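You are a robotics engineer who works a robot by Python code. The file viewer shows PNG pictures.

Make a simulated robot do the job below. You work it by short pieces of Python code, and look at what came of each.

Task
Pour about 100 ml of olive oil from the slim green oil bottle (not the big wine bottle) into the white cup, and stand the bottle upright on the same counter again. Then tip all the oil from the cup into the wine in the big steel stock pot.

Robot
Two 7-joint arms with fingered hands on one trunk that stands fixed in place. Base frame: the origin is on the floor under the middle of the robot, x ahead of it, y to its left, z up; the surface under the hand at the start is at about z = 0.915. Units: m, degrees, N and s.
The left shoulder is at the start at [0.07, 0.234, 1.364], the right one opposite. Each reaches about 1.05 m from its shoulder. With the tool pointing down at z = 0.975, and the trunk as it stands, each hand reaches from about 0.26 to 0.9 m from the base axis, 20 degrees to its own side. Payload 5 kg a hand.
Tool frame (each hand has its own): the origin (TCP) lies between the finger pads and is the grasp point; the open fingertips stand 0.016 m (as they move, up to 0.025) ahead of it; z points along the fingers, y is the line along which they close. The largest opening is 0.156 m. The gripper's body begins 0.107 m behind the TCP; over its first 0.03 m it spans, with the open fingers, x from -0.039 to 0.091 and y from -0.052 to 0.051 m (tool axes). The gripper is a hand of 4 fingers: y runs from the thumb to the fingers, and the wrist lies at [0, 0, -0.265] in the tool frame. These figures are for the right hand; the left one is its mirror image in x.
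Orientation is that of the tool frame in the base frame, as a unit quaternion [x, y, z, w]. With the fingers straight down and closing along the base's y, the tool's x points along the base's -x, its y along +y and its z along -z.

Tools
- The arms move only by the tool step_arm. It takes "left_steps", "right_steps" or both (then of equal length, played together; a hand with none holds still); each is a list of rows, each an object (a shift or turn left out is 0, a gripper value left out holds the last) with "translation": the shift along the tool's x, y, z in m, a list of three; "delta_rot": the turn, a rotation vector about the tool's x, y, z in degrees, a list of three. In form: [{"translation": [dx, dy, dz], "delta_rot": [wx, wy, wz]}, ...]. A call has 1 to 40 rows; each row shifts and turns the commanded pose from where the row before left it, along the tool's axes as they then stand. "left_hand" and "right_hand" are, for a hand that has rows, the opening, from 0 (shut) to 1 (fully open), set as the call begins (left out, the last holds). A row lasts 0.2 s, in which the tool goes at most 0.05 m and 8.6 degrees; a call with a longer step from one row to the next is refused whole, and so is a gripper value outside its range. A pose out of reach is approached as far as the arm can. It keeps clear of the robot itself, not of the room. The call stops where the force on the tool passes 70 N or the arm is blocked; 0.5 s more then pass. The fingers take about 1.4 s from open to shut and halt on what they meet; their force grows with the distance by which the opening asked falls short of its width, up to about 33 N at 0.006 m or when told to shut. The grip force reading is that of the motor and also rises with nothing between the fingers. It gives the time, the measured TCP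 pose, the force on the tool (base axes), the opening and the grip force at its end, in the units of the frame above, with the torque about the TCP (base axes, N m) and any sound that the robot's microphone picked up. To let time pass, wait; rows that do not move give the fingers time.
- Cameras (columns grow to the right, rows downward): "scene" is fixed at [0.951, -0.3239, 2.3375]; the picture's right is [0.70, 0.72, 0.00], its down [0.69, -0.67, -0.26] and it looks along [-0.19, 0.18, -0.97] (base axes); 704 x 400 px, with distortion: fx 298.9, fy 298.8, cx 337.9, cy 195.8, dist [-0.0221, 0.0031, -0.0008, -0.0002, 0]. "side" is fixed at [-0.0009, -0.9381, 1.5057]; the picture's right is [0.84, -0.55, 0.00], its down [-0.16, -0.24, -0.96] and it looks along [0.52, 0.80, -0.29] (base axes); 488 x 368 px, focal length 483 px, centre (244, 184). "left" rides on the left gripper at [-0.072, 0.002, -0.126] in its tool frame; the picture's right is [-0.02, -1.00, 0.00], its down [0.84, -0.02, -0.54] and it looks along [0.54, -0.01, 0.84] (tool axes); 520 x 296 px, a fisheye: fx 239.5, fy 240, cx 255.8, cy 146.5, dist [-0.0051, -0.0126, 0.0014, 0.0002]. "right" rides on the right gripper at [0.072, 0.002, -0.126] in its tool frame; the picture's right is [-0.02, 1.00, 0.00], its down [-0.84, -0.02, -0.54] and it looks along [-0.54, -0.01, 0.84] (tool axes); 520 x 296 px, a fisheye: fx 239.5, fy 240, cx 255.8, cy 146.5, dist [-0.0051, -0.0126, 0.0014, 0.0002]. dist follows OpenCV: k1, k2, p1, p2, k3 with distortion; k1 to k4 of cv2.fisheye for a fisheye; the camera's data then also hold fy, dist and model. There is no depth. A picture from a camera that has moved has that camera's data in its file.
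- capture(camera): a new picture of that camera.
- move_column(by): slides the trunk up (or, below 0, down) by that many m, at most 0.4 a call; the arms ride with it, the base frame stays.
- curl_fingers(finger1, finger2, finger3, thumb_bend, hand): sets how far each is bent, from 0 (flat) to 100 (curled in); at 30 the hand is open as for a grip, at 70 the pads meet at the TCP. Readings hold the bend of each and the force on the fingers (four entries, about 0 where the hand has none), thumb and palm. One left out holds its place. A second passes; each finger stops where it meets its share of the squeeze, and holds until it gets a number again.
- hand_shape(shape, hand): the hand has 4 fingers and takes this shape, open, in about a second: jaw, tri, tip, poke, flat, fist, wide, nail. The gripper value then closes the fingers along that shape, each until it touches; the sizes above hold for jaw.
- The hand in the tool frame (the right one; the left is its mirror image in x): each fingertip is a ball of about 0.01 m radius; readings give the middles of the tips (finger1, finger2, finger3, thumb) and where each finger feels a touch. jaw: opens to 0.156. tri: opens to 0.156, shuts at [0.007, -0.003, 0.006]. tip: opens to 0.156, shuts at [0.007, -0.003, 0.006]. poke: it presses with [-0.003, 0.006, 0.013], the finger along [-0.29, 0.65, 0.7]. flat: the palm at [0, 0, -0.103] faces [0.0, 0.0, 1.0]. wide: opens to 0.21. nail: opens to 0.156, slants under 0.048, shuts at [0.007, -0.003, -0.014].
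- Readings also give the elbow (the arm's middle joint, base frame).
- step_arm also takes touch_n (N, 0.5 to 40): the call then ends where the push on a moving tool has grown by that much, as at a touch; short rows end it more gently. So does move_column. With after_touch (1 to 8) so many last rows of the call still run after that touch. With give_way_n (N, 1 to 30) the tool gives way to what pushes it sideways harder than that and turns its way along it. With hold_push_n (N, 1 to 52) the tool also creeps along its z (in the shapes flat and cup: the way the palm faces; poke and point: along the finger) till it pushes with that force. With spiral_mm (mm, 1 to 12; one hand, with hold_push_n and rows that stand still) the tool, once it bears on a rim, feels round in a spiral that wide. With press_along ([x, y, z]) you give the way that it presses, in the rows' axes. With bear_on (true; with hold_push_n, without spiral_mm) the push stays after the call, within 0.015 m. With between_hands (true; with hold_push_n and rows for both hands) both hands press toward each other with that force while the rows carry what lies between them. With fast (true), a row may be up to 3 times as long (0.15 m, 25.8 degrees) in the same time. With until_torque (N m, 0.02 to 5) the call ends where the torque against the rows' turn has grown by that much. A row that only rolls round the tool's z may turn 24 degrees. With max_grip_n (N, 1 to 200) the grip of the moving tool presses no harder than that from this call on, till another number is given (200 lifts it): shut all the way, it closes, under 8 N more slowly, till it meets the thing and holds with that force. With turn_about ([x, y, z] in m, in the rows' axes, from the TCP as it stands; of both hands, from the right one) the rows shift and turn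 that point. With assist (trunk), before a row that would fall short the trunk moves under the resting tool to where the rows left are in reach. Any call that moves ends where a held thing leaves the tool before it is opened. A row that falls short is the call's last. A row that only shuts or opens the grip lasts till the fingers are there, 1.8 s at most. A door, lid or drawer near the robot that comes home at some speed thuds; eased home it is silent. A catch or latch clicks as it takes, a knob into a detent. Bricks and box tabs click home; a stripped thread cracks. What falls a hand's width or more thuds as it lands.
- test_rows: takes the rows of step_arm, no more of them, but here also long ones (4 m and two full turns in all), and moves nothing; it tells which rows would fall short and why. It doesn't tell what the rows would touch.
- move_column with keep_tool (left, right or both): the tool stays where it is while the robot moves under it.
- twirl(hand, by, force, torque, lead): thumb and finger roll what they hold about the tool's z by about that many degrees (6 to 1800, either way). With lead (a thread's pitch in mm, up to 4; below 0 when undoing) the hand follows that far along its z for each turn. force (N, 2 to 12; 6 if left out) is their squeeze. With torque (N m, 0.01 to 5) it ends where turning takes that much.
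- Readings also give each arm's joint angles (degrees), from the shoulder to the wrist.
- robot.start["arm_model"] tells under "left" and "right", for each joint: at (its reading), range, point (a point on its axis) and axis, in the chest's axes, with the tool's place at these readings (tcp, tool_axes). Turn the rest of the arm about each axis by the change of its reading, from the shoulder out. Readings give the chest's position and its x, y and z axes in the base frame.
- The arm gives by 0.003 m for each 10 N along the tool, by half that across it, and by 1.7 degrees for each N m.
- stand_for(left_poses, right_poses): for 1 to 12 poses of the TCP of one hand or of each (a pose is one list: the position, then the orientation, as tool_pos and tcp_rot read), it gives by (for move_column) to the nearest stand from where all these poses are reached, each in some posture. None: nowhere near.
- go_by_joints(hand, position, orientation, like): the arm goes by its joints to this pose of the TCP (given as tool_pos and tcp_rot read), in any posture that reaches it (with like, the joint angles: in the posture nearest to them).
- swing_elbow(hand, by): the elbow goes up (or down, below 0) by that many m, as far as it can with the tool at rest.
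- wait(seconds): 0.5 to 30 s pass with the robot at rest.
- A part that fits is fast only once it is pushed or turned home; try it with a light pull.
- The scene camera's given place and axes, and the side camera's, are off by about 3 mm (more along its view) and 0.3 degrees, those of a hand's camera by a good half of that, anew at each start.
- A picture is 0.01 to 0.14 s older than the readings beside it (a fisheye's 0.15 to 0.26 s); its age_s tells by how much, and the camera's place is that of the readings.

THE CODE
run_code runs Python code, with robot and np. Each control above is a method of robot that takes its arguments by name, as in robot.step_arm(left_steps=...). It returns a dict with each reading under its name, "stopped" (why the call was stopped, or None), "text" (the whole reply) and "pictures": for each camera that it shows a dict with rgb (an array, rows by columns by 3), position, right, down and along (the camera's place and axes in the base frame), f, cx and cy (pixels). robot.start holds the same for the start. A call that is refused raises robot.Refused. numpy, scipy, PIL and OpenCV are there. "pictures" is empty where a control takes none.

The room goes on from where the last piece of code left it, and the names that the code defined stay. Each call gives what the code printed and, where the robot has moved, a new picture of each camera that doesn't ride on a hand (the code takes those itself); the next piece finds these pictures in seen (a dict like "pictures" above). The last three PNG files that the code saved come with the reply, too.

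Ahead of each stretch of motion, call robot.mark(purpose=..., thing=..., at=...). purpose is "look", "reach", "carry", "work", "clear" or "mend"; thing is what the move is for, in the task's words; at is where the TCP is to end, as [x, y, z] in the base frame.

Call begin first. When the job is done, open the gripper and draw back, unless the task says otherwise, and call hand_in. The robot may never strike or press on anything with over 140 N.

Request:
begin()

```text
The code runs in /workdir/runs/start0.
clock: 0.0
left_tool_pos: [0.4252, 0.1572, 1.4762]
left_tcp_rot: [0.0, 1.0, 0.001, 0.001]
left_wrist_force: [-0.6, -0.4, 0.2]
left_wrist_torque: [-0.01, 0.03, 0.03]
left_width: 0.156
left_gripper_force: 0.0
left_shape: jaw
left_bend: [30.0, 30.0, 30.0, 30.0]
left_finger forces: [0.0, 0.1, 0.1, 0.0, 0.0, 0.0]
left_fingertips: [[-0.0218, 0.0879, 0.0059], [0.022, 0.0878, 0.0066], [0.0211, -0.0878, 0.0056], [-0.022, -0.0883, 0.0067]]
left_joint angles: [-3.9, 141.4, 36.0, 101.2, -33.3, 98.9, -54.6]
left_elbow: [0.115, 0.4396, 1.6476]
right_tool_pos: [0.5055, -0.1748, 1.4041]
right_tcp_rot: [0.001, 1.0, 0.0, 0.001]
right_wrist_force: [0.5, 0.0, 0.8]
right_wrist_torque: [-0.02, 0.0, 0.01]
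right_width: 0.1561
right_gripper_force: 0.0
right_shape: jaw
right_bend: [30.0, 30.0, 30.0, 30.0]
right_finger forces: [0.1, 0.1, 0.0, 0.1, 0.0, 0.0]
right_fingertips: [[0.0227, 0.0863, 0.0063], [-0.0222, 0.0875, 0.0061], [-0.0224, -0.0869, 0.0059], [0.0223, -0.0873, 0.0061]]
right_joint angles: [-10.2, 146.7, 27.3, 98.6, -34.2, 88.0, 117.5]
right_elbow: [0.1512, -0.4163, 1.6561]
trunk travel left (down, up): [-0.75, 0.19]
chest position: [0.0017, 0.0009, 1.3645]
chest axes: [[1.0, -0.0002, -0.0001], [0.0002, 1.0, 0.0], [0.0001, 0.0, 1.0]]
at 0 s; pictures: scene, side
```

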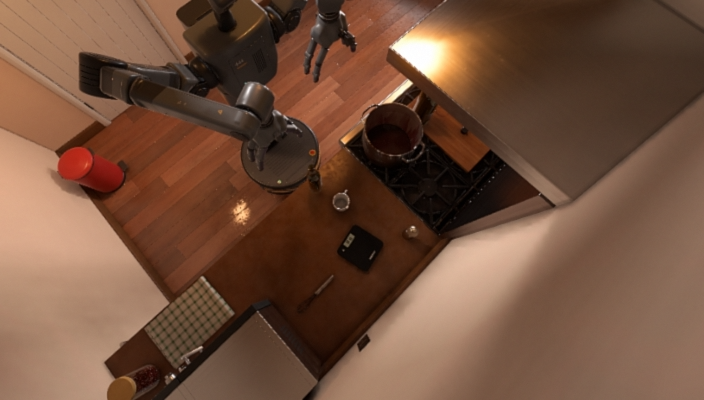

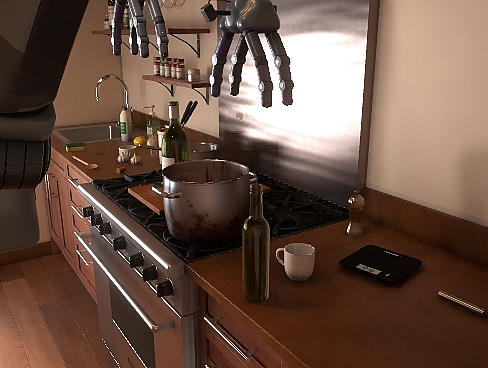

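```python
from PIL import Image
import cv2, json
print(robot.start.keys())
P=robot.start['pictures']
for k,v in P.items():
    print(k,{a:(b if a!='rgb' else b.shape) for a,b in v.items()})
def crop(rgb,box,s,name):
    x0,y0,x1,y1=box
    im=Image.fromarray(rgb[y0:y1,x0:x1]).resize(((x1-x0)*s,(y1-y0)*s),Image.BICUBIC)
    im.save(name)
crop(P['scene']['rgb'],(280,80,500,320),5,'a.png')
crop(P['side']['rgb'],(140,90,488,330),4,'b.png')
r=robot.capture(camera='right'); l=robot.capture(camera='left')
print(r['text'])
print(r.keys())
R0=r['pictures']['right'];L0=l['pictures']['left']
Image.fromarray(np.vstack([R0['rgb'],L0['rgb']])).resize((1040,1184),Image.BICUBIC).save('c.png')
print({a:(b if a!='rgb' else b.shape) for a,b in R0.items()})
print(json.dumps(robot.start['arm_model'],default=str))
```

```text
dict_keys(['stopped', 'text', 'clock', 'left_tool_pos', 'left_tcp_rot', 'left_wrist_force', 'left_wrist_torque', 'left_width', 'left_gripper_force', 'left_shape', 'left_bend', 'left_finger forces', 'left_fingertips', 'left_joint angles', 'left_elbow', 'right_tool_pos', 'right_tcp_rot', 'right_wrist_force', 'right_wrist_torque', 'right_width', 'right_gripper_force', 'right_shape', 'right_bend', 'right_finger forces', 'right_fingertips', 'right_joint angles', 'right_elbow', 'trunk travel left (down, up)', 'chest position', 'chest axes', 'pictures', 'arm_model'])
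scene {'position': array([ 0.951 , -0.3239,  2.3375]), 'right': array([0.697 , 0.7171, 0.    ]), 'down': array([ 0.6924, -0.673 , -0.2602]), 'along': array([-0.1866,  0.1813, -0.9656]), 'f': 298.9, 'cx': 337.9, 'cy': 195.8, 'fy': 298.8, 'dist': array([-0.0221,  0.0031, -0.0008, -0.0002,  0.    ]), 'model': 'radial', 'age_s': 0.033, 'rgb': (400, 704, 3)}
right {'position': array([ 0.4329, -0.1733,  1.5322]), 'right': array([2.520e-02, 9.997e-01, 5.000e-04]), 'down': array([ 0.838 , -0.0213,  0.5452]), 'along': array([ 0.5451, -0.0133, -0.8382]), 'f': 239.5, 'cx': 255.8, 'cy': 146.5, 'fy': 240.0, 'dist': array([-0.0051, -0.0126,  0.0014,  0.0002]), 'model': 'fisheye', 'age_s': 0.18, 'rgb': (296, 520, 3)}
left {'position': array([0.4964, 0.16  , 1.604 ]), 'right': array([ 2.530e-02, -9.997e-01,  5.000e-04]), 'down': array([-0.8383, -0.0208,  0.5448]), 'along': array([-0.5447, -0.0142, -0.8385]), 'f': 239.5, 'cx': 255.8, 'cy': 146.5, 'fy': 240.0, 'dist': array([-0.0051, -0.0126,  0.0014,  0.0002]), 'model': 'fisheye', 'age_s': 0.23, 'rgb': (296, 520, 3)}
side {'position': array([-9.0000e-04, -9.3810e-01,  1.5057e+00]), 'right': array([ 0.837 , -0.5472,  0.    ]), 'down': array([-0.1588, -0.2429, -0.957 ]), 'along': array([ 0.5236,  0.801 , -0.2901]), 'f': 483.3, 'cx': 244.0, 'cy': 184.0, 'age_s': 0.016, 'rgb': (368, 488, 3)}
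taken
dict_keys(['stopped', 'text', 'taken', 'pictures'])
{'position': array([ 0.4329, -0.1733,  1.5322]), 'right': array([2.520e-02, 9.997e-01, 5.000e-04]), 'down': array([ 0.838 , -0.0213,  0.5452]), 'along': array([ 0.5451, -0.0133, -0.8382]), 'f': 239.5, 'cx': 255.8, 'cy': 146.5, 'fy': 240.0, 'dist': array([-0.0051, -0.0126,  0.0014,  0.0002]), 'model': 'fisheye', 'age_s': 0.18, 'rgb': (296, 520, 3)}
{"left": {"at": [-3.85, 141.43, 36.03, 101.15, -33.31, 98.89, -54.63], "range": [[-66.0, 170.0], [-23.0, 147.0], [-147.0, 147.0], [2.0, 144.0], [-164.0, 164.0], [-115.0, 115.0], [-172.0, 172.0]], "point": [[0.0698, 0.157, 0.0001], [0.0698, 0.2336, 0.0001], [0.0754, 0.2993, 0.0823], [0.1156, 0.4376, 0.2845], [0.2315, 0.3774, 0.3325], [0.4237, 0.1578, 0.377], [0.4237, 0.1578, 0.322]], "axis": [[0.0, -1.0, 0.0], [0.9977, 0.0, -0.0671], [-0.0524, -0.6234, -0.7801], [0.5531, 0.6323, -0.5425], [-0.8056, 0.5718, -0.1549], [0.5788, 0.8155, 0.0001], [-0.0004, 0.0002, 1.0]], "slides": [false, false, false, false, false, false, false], "tcp": [0.4238, 0.1577, 0.1124], "tool_axes": [[-1.0, 0.0, -0.0004], [0.0, 1.0, -0.0002], [0.0004, -0.0002, -1.0]]}, "right": {"at": [-10.2, 146.68, 27.26, 98.6, -34.22, 88.0, 117.52], "range": [[-66.0, 170.0], [-23.0, 147.0], [-147.0, 147.0], [2.0, 144.0], [-164.0, 164.0], [-115.0, 115.0], [-172.0, 172.0]], "point": [[0.0698, -0.157, 0.0001], [0.0698, -0.2336, 0.0001], [0.0854, -0.2915, 0.0868], [0.152, -0.414, 0.292], [0.2813, -0.3677, 0.3146], [0.5049, -0.1752, 0.3049], [0.505, -0.1752, 0.2499]], "axis": [[0.0, -1.0, 0.0], [-0.9842, 0.0, 0.1771], [0.1479, -0.5493, 0.8224], [-0.3643, 0.7428, 0.5617], [0.887, 0.4605, -0.0338], [-0.4608, 0.8875, -0.0003], [0.0012, 0.0002, -1.0]], "slides": [false, false, false, false, false, false, false], "tcp": [0.5052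, -0.1751, 0.0403], "tool_axes": [[-1.0, 0.0015, -0.0012], [0.0015, 1.0, 0.0002], [0.0012, 0.0002, -1.0]]}}
at 0 s; pictures: a.png, b.png, c.png
```

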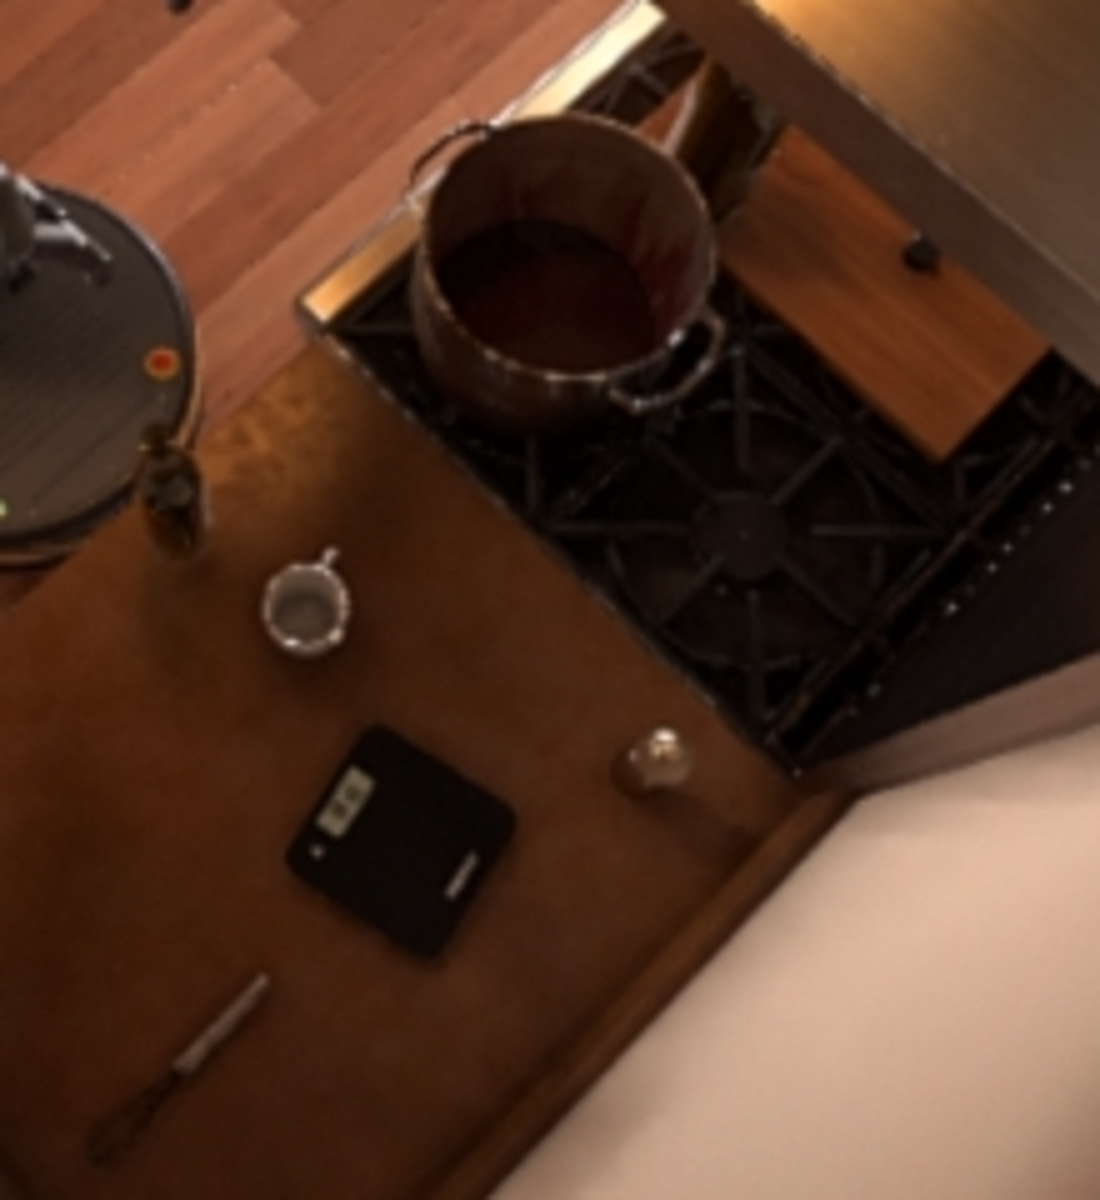

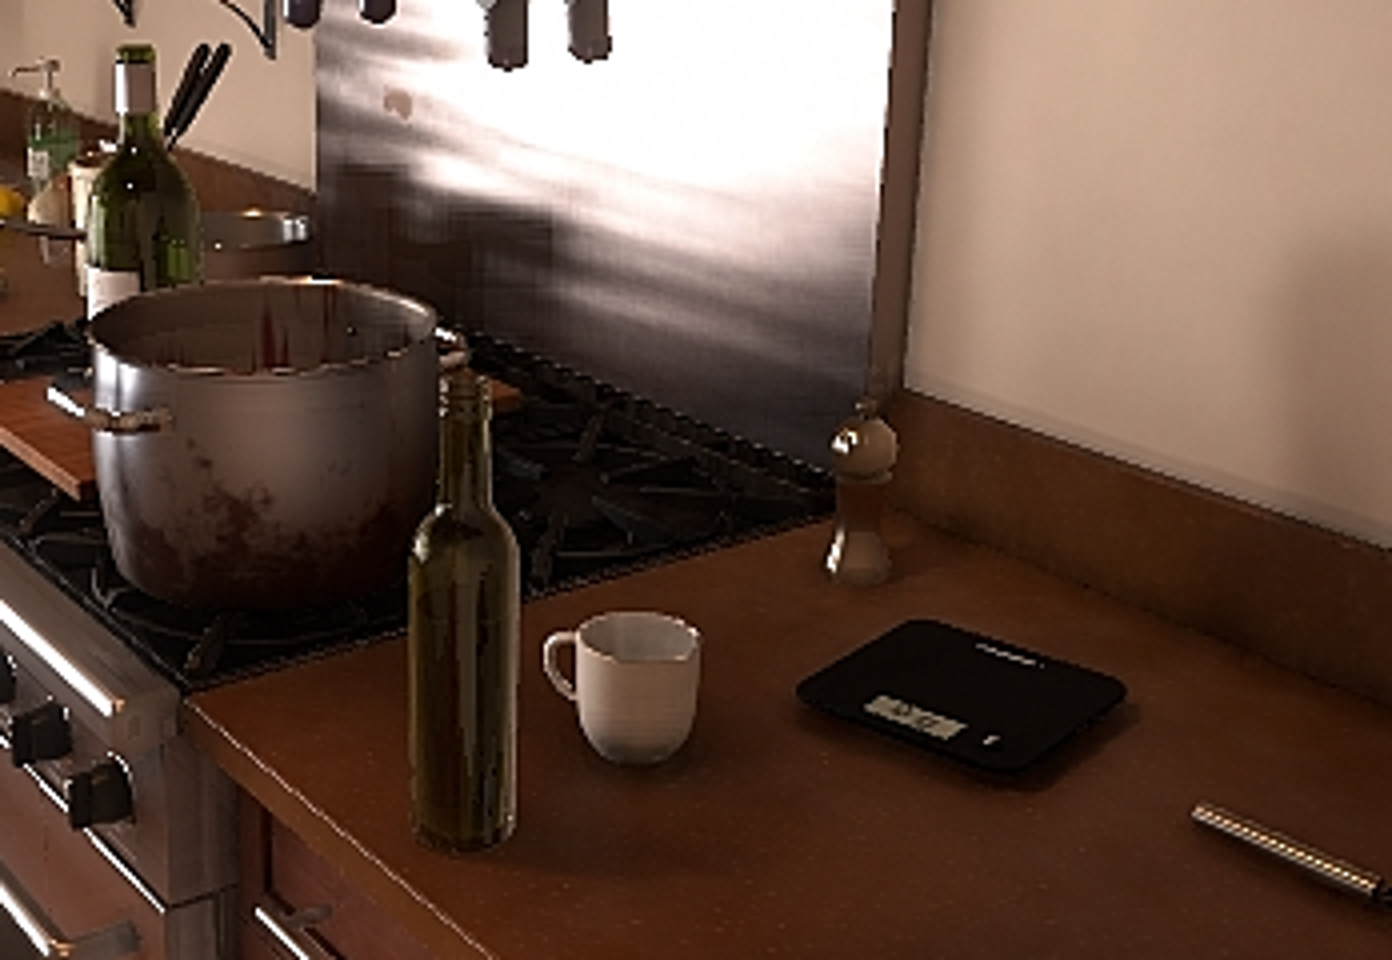

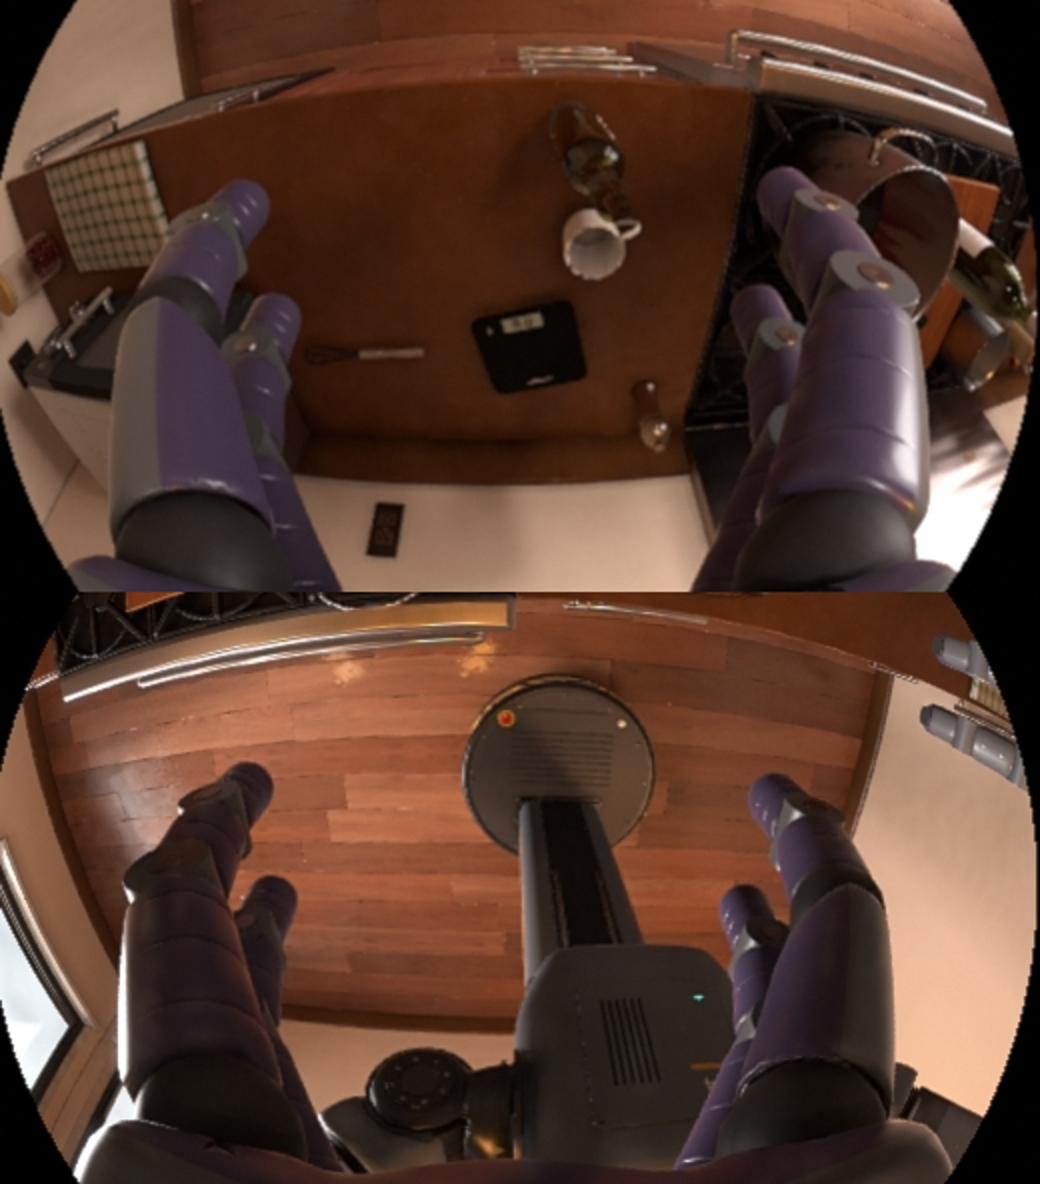

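```python
from scipy.spatial.transform import Rotation as Rot, Slerp
from PIL import ImageDraw
np.set_printoptions(precision=4,suppress=True)
def Kof(c): return np.array([[c['f'],0,c['cx']],[0,c.get('fy',c['f']),c['cy']],[0,0,1.]])
def Rof(c): return np.array([c['right'],c['down'],c['along']],float)
def ray(c,u,v):
    p=np.array([[[u,v]]],float)
    if c.get('model')=='fisheye':
        x=(u-c['cx'])/c['f'];y=(v-c['cy'])/c['fy'];td=np.hypot(x,y);t=td;k=c['dist']
        for i in range(20): t=td/(1+k[0]*t**2+k[1]*t**4+k[2]*t**6+k[3]*t**8)
        d=np.array([np.sin(t)*x/max(td,1e-9),np.sin(t)*y/max(td,1e-9),np.cos(t)])
    elif 'dist' in c:
        q=cv2.undistortPoints(p,Kof(c),np.array(c['dist']))[0,0]; d=np.array([q[0],q[1],1])
    else: d=np.array([(u-c['cx'])/c['f'],(v-c['cy'])/c['f'],1])
    d=Rof(c).T@d
    return np.array(c['position']),d/np.linalg.norm(d)
def proj(c,X):
    X=np.atleast_2d(X); q=(X-c['position'])@Rof(c).T
    if c.get('model')=='fisheye':
        r=np.hypot(q[:,0],q[:,1]);t=np.arctan2(r,q[:,2]);k=c['dist'];td=t*(1+k[0]*t**2+k[1]*t**4+k[2]*t**6+k[3]*t**8)
        return np.c_[c['cx']+c['f']*td*q[:,0]/np.maximum(r,1e-9),c['cy']+c['fy']*td*q[:,1]/np.maximum(r,1e-9)]
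    d=np.array(c.get('dist',np.zeros(5)),float)
    return cv2.projectPoints(q,np.zeros(3),np.zeros(3),Kof(c),d)[0][:,0]
def onz(c,u,v,z):
    o,d=ray(c,u,v); return o+d*(z-o[2])/d[2]
def tri(*obs):
    A=np.zeros((3,3));b=np.zeros(3);rs=[]
    for c,u,v in obs:
        o,d=ray(c,u,v);M=np.eye(3)-np.outer(d,d);A+=M;b+=M@o;rs.append((o,M))
    X=np.linalg.solve(A,b);return X,[round(float(np.linalg.norm(M@(X-o))),4) for o,M in rs]
def zoom(c,box,s,name=None,curves=(),gamma=1.0,grid=10,rgb=None):
    x0,y0,x1,y1=box
    a=(c['rgb'] if rgb is None else rgb)[y0:y1,x0:x1].astype(float)/255
    a=(np.clip(a,0,1)**gamma*255).astype(np.uint8)
    im=Image.fromarray(a).resize(((x1-x0)*s,(y1-y0)*s),Image.BICUBIC);d=ImageDraw.Draw(im)
    if grid:
        for x in range(-(-x0//grid)*grid,x1,grid):
            X=(x-x0+.5)*s;d.line([X,0,X,8],fill='yellow');d.text((X+2,8),str(x),fill='yellow')
        for y in range(-(-y0//grid)*grid,y1,grid):
            Y=(y-y0+.5)*s;d.line([0,Y,8,Y],fill='yellow');d.text((10,Y-5),str(y),fill='yellow')
    for cu in curves:
        for u,v in proj(c,cu):
            X=(u-x0+.5)*s;Y=(v-y0+.5)*s;d.ellipse([X-1,Y-1,X+1,Y+1],fill='cyan')
    if name: im.save(name)
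    return im
def circ(c,r,n=36):
    t=np.linspace(0,2*np.pi,n,endpoint=False);return np.array(c)+np.c_[r*np.cos(t),r*np.sin(t),0*t]
def avg(cam,n=6):
    ps=[robot.capture(camera=cam)['pictures'][cam] for i in range(n)]
    c=dict(ps[-1]);c['rgb']=np.mean([p['rgb'] for p in ps],0).round().astype(np.uint8);return c
SC=avg('scene');SD=avg('side');RH=avg('right')
zoom(SD,(230,170,330,310),8,'a.png',gamma=0.6)
zoom(SC,(295,155,395,280),9,'b.png',gamma=0.6)
zoom(RH,(225,30,345,205),7,'c.png',gamma=0.6)
```

```text
at 0 s; pictures: a.png, b.png, c.png
```

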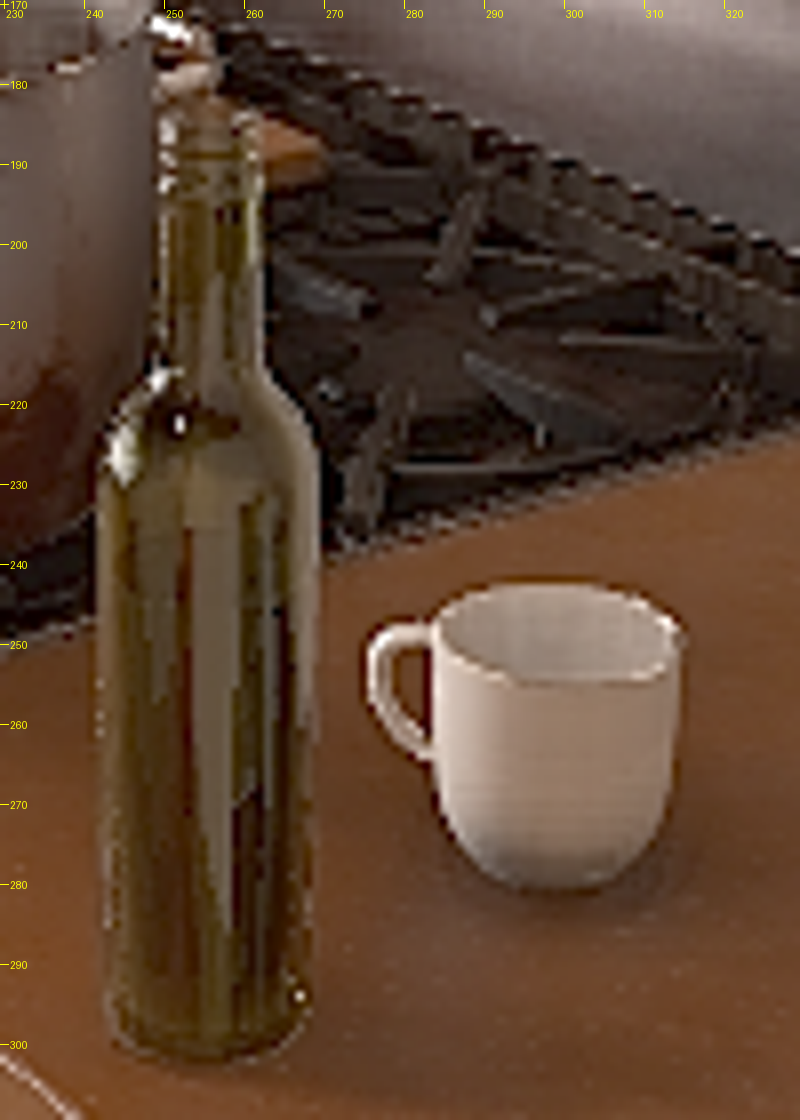

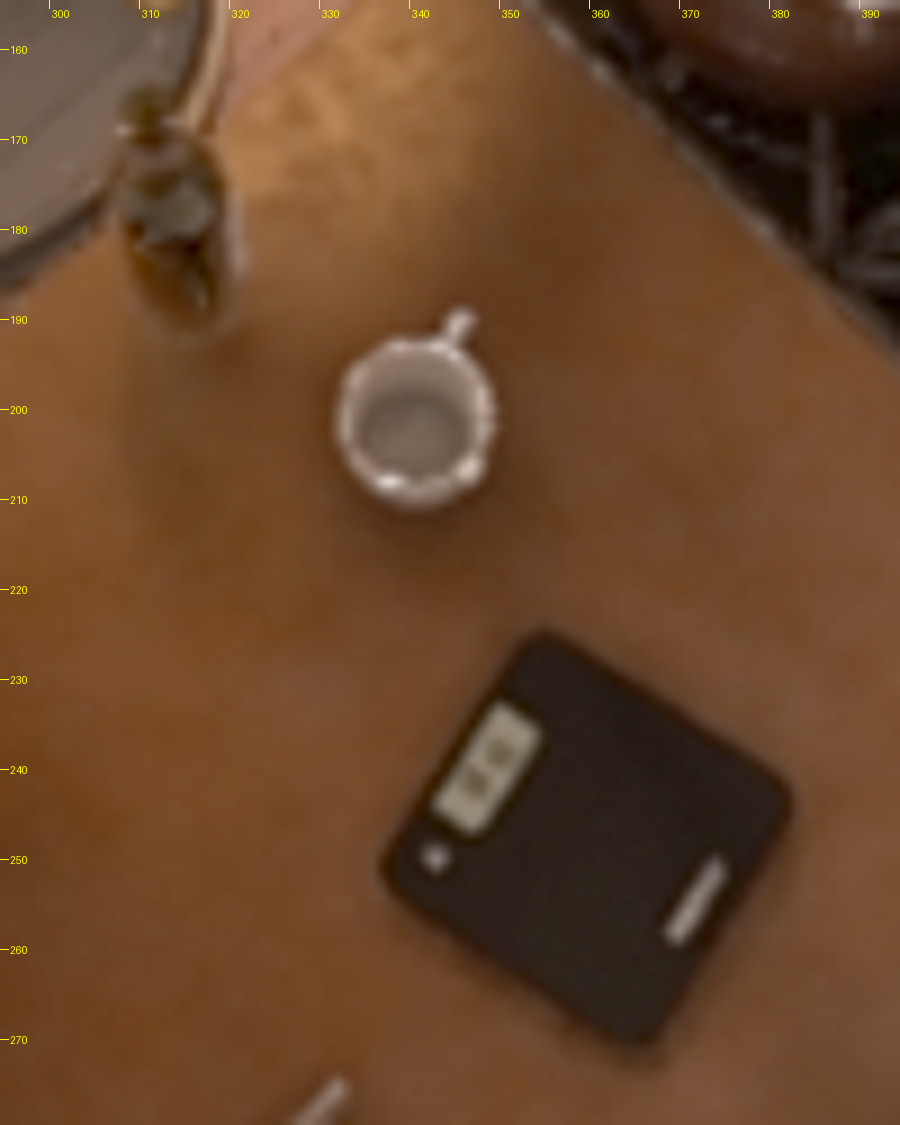

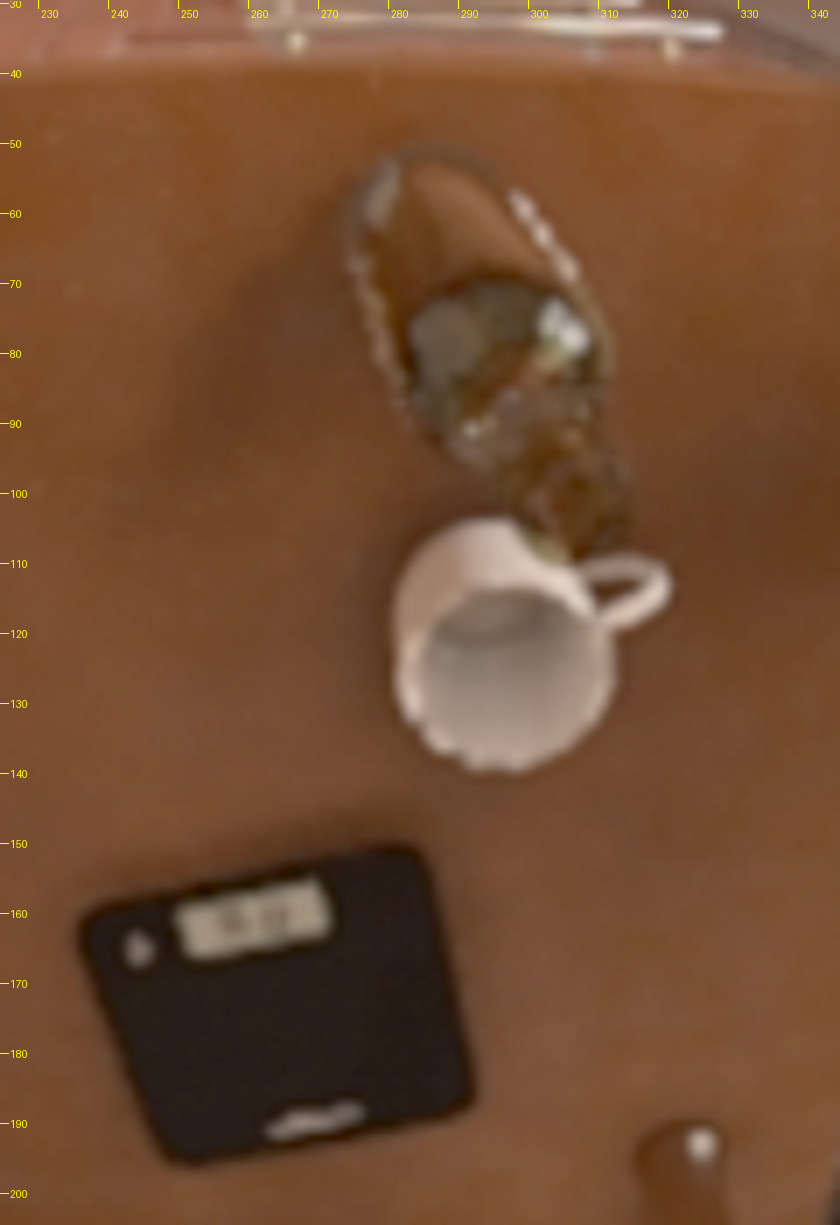

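```python
print('cup rim',tri((SD,298.8,248.5),(SC,340.7,201.3),(RH,296.7,125.8)))
print('bottle top',tri((SD,255.5,185),(SC,310.5,166.5),(RH,306,101.5)))
print('bottle base',onz(SD,255.3,296,.915),onz(RH,287,62,.915),onz(SC,315,186,.915))
print('display',tri((SC,348.5,239.7),(RH,260.7,160.8),(SD,368.5,269.3)))
print('button',tri((SC,343,249.8),(RH,244.3,165),(SD,387.7,274.8)))
print('logo',tri((SC,371.7,254.7),(RH,269.5,189.7),(SD,392,253.5)))
for p in [(354.5,223.5),(384,243.5),(365.5,272.5),(335.5,251.5)]: print('scale',onz(SC,*p,.935))
print('edge',onz(RH,260,40,.915),onz(RH,330,41.5,.915),onz(SD,235,305,.915))
zoom(SD,(140,140,280,260),7,'a.png',gamma=0.6)
zoom(SC,(350,85,450,180),9,'b.png',gamma=0.6)
zoom(SD,(330,235,430,295),10,'c.png',gamma=0.6)
```

```text
cup rim (array([ 0.7211, -0.0797,  0.9989]), [0.0029, 0.0021, 0.0039])
bottle top (array([ 0.5694, -0.104 ,  1.1994]), [0.0047, 0.0037, 0.0034])
bottle base [ 0.5834 -0.0935  0.915 ] [ 0.5745 -0.0953  0.915 ] [ 0.5605 -0.1033  0.915 ]
display (array([ 0.871 , -0.1737,  0.9404]), [0.0035, 0.0047, 0.0059])
button (array([ 0.8856, -0.2244,  0.9419]), [0.0027, 0.0044, 0.005])
logo (array([ 0.9936, -0.1453,  0.9412]), [0.0027, 0.0047, 0.0053])
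scale [ 0.8325 -0.099   0.935 ]
scale [ 0.9952 -0.0671  0.935 ]
scale [ 1.0271 -0.2227  0.935 ]
scale [ 0.8639 -0.2548  0.935 ]
edge [ 0.5153 -0.1645  0.915 ] [0.5147 0.0177 0.915 ] [ 0.5213 -0.1013  0.915 ]
at 0 s; pictures: a.png, b.png, c.png
```

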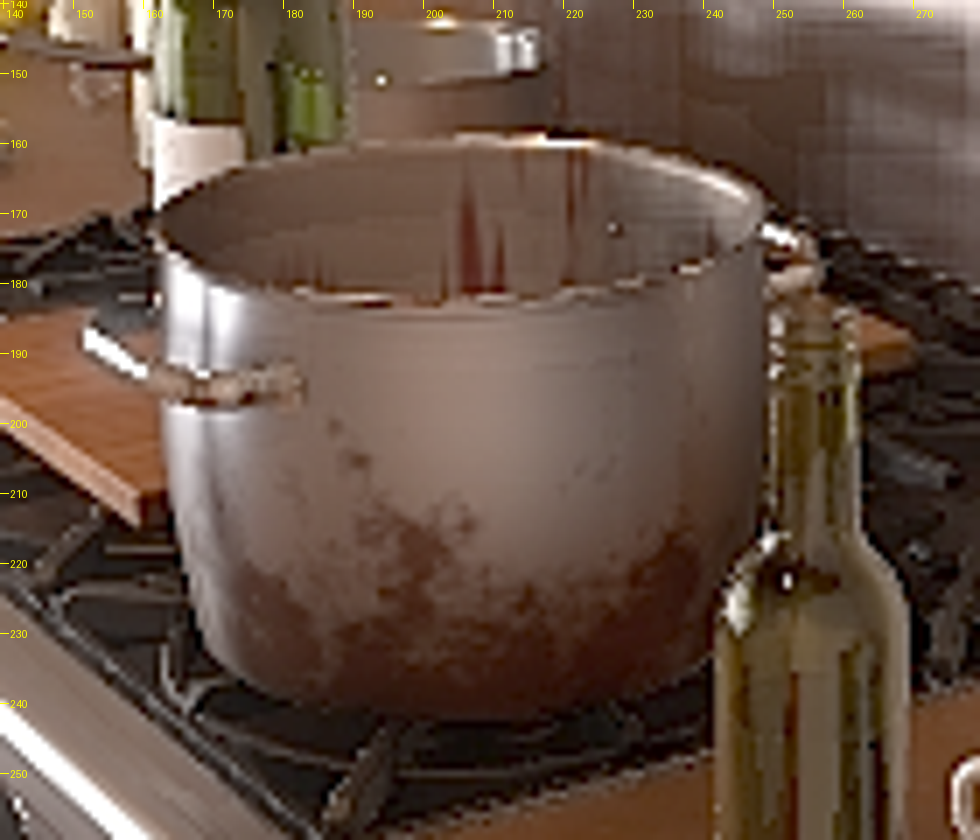

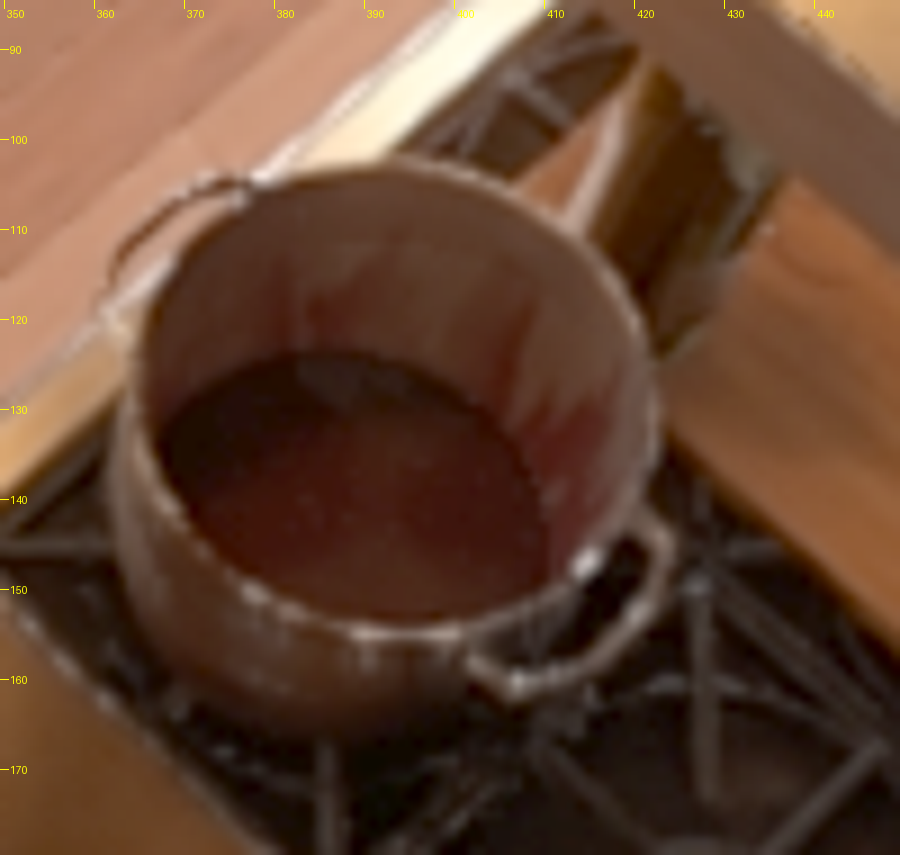

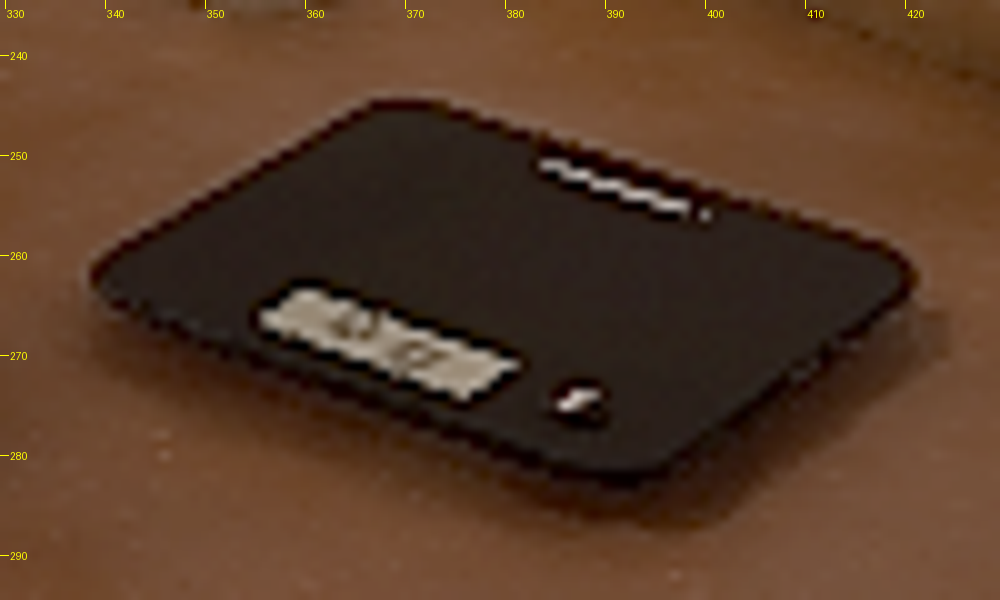

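```python
from scipy.optimize import least_squares
def fitcirc(obs,x0):
    def res(x):
        out=[]
        for c,pts in obs:
            pr=proj(c,circ(x[:3],x[3],720))
            for p in pts: out.append(np.min(np.linalg.norm(pr-np.array(p),axis=1)))
        return out
    s=least_squares(res,x0,diff_step=1e-3);return s.x,np.round(s.fun,1)
print(fitcirc([(SD,[(161.5,172),(248.5,169.5),(205,159.3),(200,182.8),(175,163.7),(235,163),(175,181),(235,178.5)]),(SC,[(364,125),(392,102.5),(422.5,130),(395,155),(377,150),(414.5,147),(413,110),(374,108)])],[.68,.25,1.13,.12]))
for s in [2,2,2,5]:
    r=robot.wait(seconds=s); print(r['right_wrist_force'],r['left_wrist_force'],r['right_wrist_torque'])
print(r['text'])
```

```text
(array([0.6658, 0.2992, 1.1241, 0.1302]), array([1.1, 0.9, 0.5, 0.1, 0.4, 0.5, 0.6, 0.2, 0.4, 0.5, 0.3, 0.6, 0.3,
       0.9, 0.8, 0.6]))
[0.3, 0.6, 0.6] [0.5, -0.4, 0.0] [-0.02, 0.0, 0.0]
[-1.2, 0.1, -0.4] [-0.6, 0.3, 0.4] [-0.02, -0.04, 0.0]
[-0.6, -0.9, -0.4] [-0.4, 0.8, -0.4] [0.02, -0.02, -0.03]
[0.1, 0.0, 0.6] [0.9, 0.2, 0.0] [0.0, -0.01, -0.02]
clock: 11.0
left_tool_pos: [0.4252, 0.1573, 1.4762]
left_tcp_rot: [0.0, 1.0, 0.001, 0.001]
left_wrist_force: [0.9, 0.2, 0.0]
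left_mean force: [0.01, -0.04, 0.08]
left_wrist_torque: [-0.05, -0.03, -0.04]
left_width: 0.156
left_gripper_force: 0.0
left_shape: jaw
left_bend: [30.0, 30.0, 30.0, 30.0]
left_finger forces: [0.1, 0.0, 0.1, 0.0, 0.0, 0.1]
left_fingertips: [[-0.0218, 0.0879, 0.0059], [0.022, 0.0878, 0.0066], [0.0211, -0.0878, 0.0056], [-0.022, -0.0883, 0.0067]]
left_joint angles: [-3.9, 141.4, 36.0, 101.2, -33.3, 98.9, -54.6]
left_elbow: [0.115, 0.4396, 1.6476]
right_tool_pos: [0.5056, -0.1746, 1.404]
right_tcp_rot: [0.001, 1.0, 0.0, 0.001]
right_wrist_force: [0.1, 0.0, 0.6]
right_mean force: [-0.03, -0.02, 0.08]
right_wrist_torque: [0.0, -0.01, -0.02]
right_width: 0.1561
right_gripper_force: 0.1
right_shape: jaw
right_bend: [30.0, 30.0, 30.0, 30.0]
right_finger forces: [0.0, 0.1, 0.0, 0.0, 0.0, 0.0]
right_fingertips: [[0.0227, 0.0863, 0.0063], [-0.0222, 0.0875, 0.0061], [-0.0224, -0.0869, 0.0059], [0.0223, -0.0873, 0.0061]]
right_joint angles: [-10.2, 146.7, 27.3, 98.6, -34.2, 88.0, 117.5]
right_elbow: [0.1512, -0.4163, 1.6561]
trunk travel left (down, up): [-0.75, 0.19]
chest position: [0.0017, 0.0009, 1.3645]
chest axes: [[1.0, 0.0, -0.0001], [0.0, 1.0, 0.0], [0.0001, 0.0, 1.0]]
at 11 s; pictures: scene, side
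```

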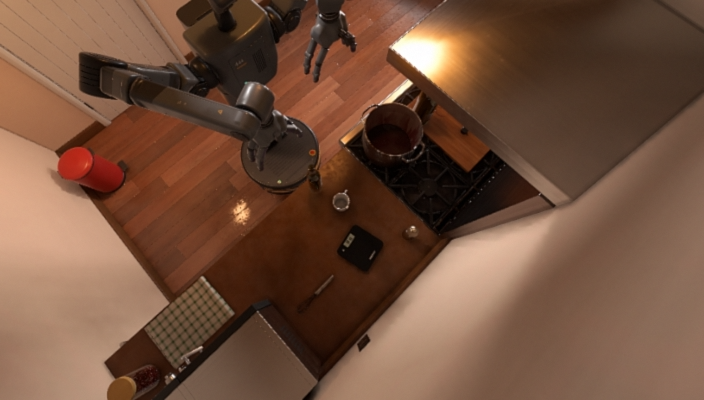

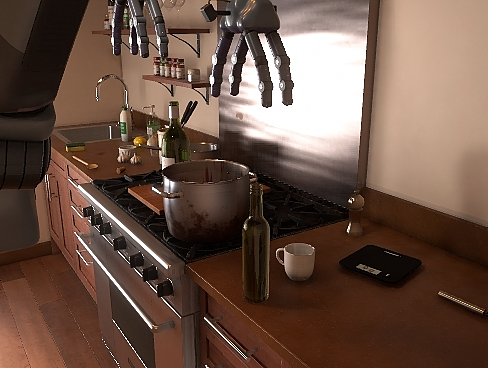

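```python
AM=robot.start['arm_model']; last=r
def fk(side,q,chest=np.array([0.0017,0.0009,1.3645])):
    m=AM[side];R=np.eye(3);t=np.zeros(3);pts=[]
    for i in range(7):
        p=np.array(m['point'][i]);a=np.array(m['axis'][i]);pts.append(R@p+t+chest)
        Ri=Rot.from_rotvec(a/np.linalg.norm(a)*np.radians(q[i]-m['at'][i])).as_matrix()
        t=R@(p-Ri@p)+t;R=R@Ri
    return R@np.array(m['tcp'])+t+chest,R@np.array(m['tool_axes']).T,np.array(pts)
def ik(side,p,R,q0,w=0.0005,chest=np.array([0.0017,0.0009,1.3645])):
    rg=np.array(AM[side]['range']);q0=np.clip(np.array(q0,float),rg[:,0]+.01,rg[:,1]-.01)
    def res(q):
        pp,RR,_=fk(side,q,chest);return np.r_[(pp-p)*10,Rot.from_matrix(RR@R.T).as_rotvec()*2,w*(q-q0)]
    s=least_squares(res,q0,bounds=(rg[:,0],rg[:,1]));return s.x,np.linalg.norm(s.fun[:6])
def ori(head,pitch,xup):
    h,p=np.radians([head,pitch]);z=np.array([np.cos(h)*np.cos(p),np.sin(h)*np.cos(p),-np.sin(p)])
    x=np.array([np.cos(h)*np.sin(p),np.sin(h)*np.sin(p),np.cos(p)])*(1 if xup else -1)
    return np.c_[x,np.cross(z,x),z]
def rv(ax,deg): ax=np.array(ax,float);return Rot.from_rotvec(ax/np.linalg.norm(ax)*np.radians(deg)).as_matrix()
def hd(h): return np.array([np.cos(np.radians(h)),np.sin(np.radians(h)),0])
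# hood
for p in [(388,55),(390,48),(553,206),(566,200)]:
    o,d=ray(SC,*p);print('hood',p,[o+d*(y-o[1])/d[1] for y in (0.10,0.14)])
print('stove edge',onz(SC,341,143,.915),onz(SC,438,235,.915))
B=np.array([.574,-.097,.915]);C=np.array([.722,-.078,.915]);POT=np.array([.666,.299,1.124])
for z in [1.06,1.08,1.1,1.12,1.14,1.2]: print(z,proj(SD,[B[0],B[1],z]))
zoom(SD,(235,175,275,305),8,'a.png',gamma=0.55)
qR=np.array(last['right_joint angles'])
for xup in (False,True):
    R=ori(20,0,xup);q=qR.copy()
    p0,R0,_=fk('right',q);sl=Slerp([0,1],Rot.from_matrix([R0,R]));pg=B+[0,0,.11]-0.12*R[:,2]
    for s in np.linspace(0,1,9)[1:]:
        q,e=ik('right',p0+(pg-p0)*s,sl(s).as_matrix(),q)
    print(xup,q.round(),round(e,3),fk('right',q)[2][3])
    q,e=ik('right',pg,R,[0,30,0,110,0,0,0]);print(' low elbow',q.round(),round(e,3),fk('right',q)[2][3])
```

```text
hood (388, 55) [array([0.6799, 0.1   , 1.762 ]), array([0.6543, 0.14  , 1.7077])]
hood (390, 48) [array([0.681 , 0.1   , 1.7849]), array([0.6555, 0.14  , 1.7327])]
hood (553, 206) [array([1.1661, 0.1   , 1.7297]), array([1.1864, 0.14  , 1.6723])]
hood (566, 200) [array([1.1626, 0.1   , 1.7712]), array([1.1826, 0.14  , 1.7177])]
stove edge [0.4842 0.1521 0.915 ] [1.1484 0.1507 0.915 ]
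1.06 [[253.1672 241.3189]]
1.08 [[253.2157 233.1988]]
1.1 [[253.2646 224.9924]]
1.12 [[253.3141 216.6984]]
1.14 [[253.3641 208.3153]]
1.2 [[253.5174 182.6173]]
False [ 107.  124. -147.  143. -164.   -3.  124.] 0.783 [-0.0924 -0.5349  1.285 ]
 low elbow [-55.   3. -10. 129. -39.  19. -59.] 0.001 [-0.1978 -0.2474  1.1371]
True [  73.   72. -138.  144.  110.   73.   29.] 0.001 [ 0.1879 -0.5602  1.304 ]
 low elbow [-55.  22. -13. 141.  41.   9.  51.] 0.001 [-0.18   -0.3588  1.1516]
at 11 s; pictures: a.png
```

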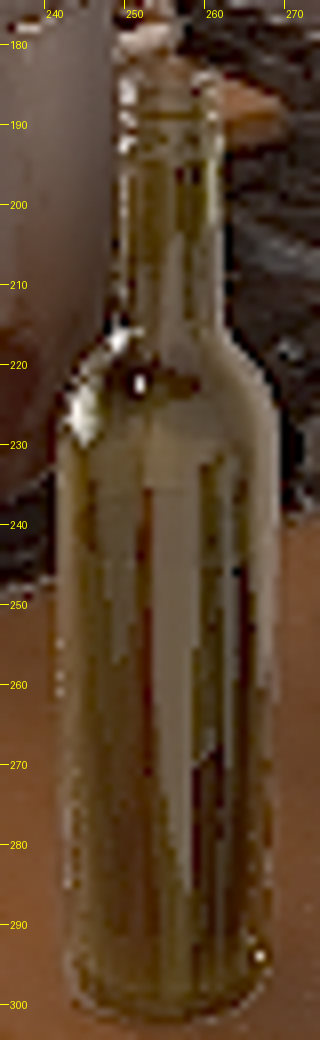

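```python
def pose(side,r=None):
    r=r or last
    return np.array(r[side+'_tool_pos']),Rot.from_quat(r[side+'_tcp_rot']).as_matrix()
def torows(p0,R0,poses):
    rows=[]
    for p,R in poses:
        rows.append({'translation':(R0.T@(p-p0)).tolist(),'delta_rot':np.degrees(Rot.from_matrix(R0.T@R).as_rotvec()).tolist()});p0,R0=p,R
    return rows
def pourR(head,tilt,lift=0,xup=False):
    # hand heading, bottle tilt to the hand's left, hand raised about the bottle's axis by lift
    R=rv(hd(head),-tilt)@ori(head,0,xup); a=rv(hd(head),-tilt)@np.array([0,0,1.])
    return rv(a,lift)@R,a
p0,R0=pose('right')
for xup in (False,True):
  for H in (35,50):
    Rg=ori(H,0,xup);pg=B+[0,0,.11]+0.02*Rg[:,2]
    ps=[(pg-0.13*Rg[:,2],Rg),(pg,Rg),(pg+[0,0,.06],Rg)]
    for t,z in ((60,1.11),(88,1.035)):
        R,a=pourR(10,t,15,xup);ps.append((np.array([C[0],C[1]-.015,z])-0.175*a+0.02*R[:,2],R))
    t=robot.test_rows(right_steps=torows(p0,R0,ps));print(xup,H,t['text'])
print(t)
```

```text
False 35 right hand would fall short: row 1, 2, 3 (row 1: joint 4 at its end (1 is at the shoulder); short by 0.187 m and 47.0 degrees; another posture of the arm reaches the last pose; with assist the robot looks for a place from which the rows are in reach)
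right fingertips at the last pose, as now bent (base frame): [[0.758, -0.284, 0.938], [0.75, -0.24, 0.939], [0.795, -0.238, 1.107], [0.803, -0.281, 1.105]]
False 50 every row is in reach
right fingertips at the last pose, as now bent (base frame): [[0.758, -0.284, 0.938], [0.75, -0.24, 0.939], [0.795, -0.238, 1.107], [0.803, -0.282, 1.105]]
True 35 every row is in reach
right fingertips at the last pose, as now bent (base frame): [[0.795, -0.238, 1.107], [0.803, -0.282, 1.105], [0.758, -0.284, 0.938], [0.75, -0.24, 0.939]]
True 50 every row is in reach
right fingertips at the last pose, as now bent (base frame): [[0.795, -0.238, 1.107], [0.803, -0.282, 1.105], [0.757, -0.284, 0.938], [0.75, -0.24, 0.939]]
{'stopped': None, 'text': 'every row is in reach\nright fingertips at the last pose, as now bent (base frame): [[0.795, -0.238, 1.107], [0.803, -0.282, 1.105], [0.757, -0.284, 0.938], [0.75, -0.24, 0.939]]', 'every row is in reach': '', 'right fingertips at the last pose, as now bent (base frame)': [[0.795, -0.238, 1.107], [0.803, -0.282, 1.105], [0.757, -0.284, 0.938], [0.75, -0.24, 0.939]], 'pictures': {}}
at 11 s; pictures: scene, side
```

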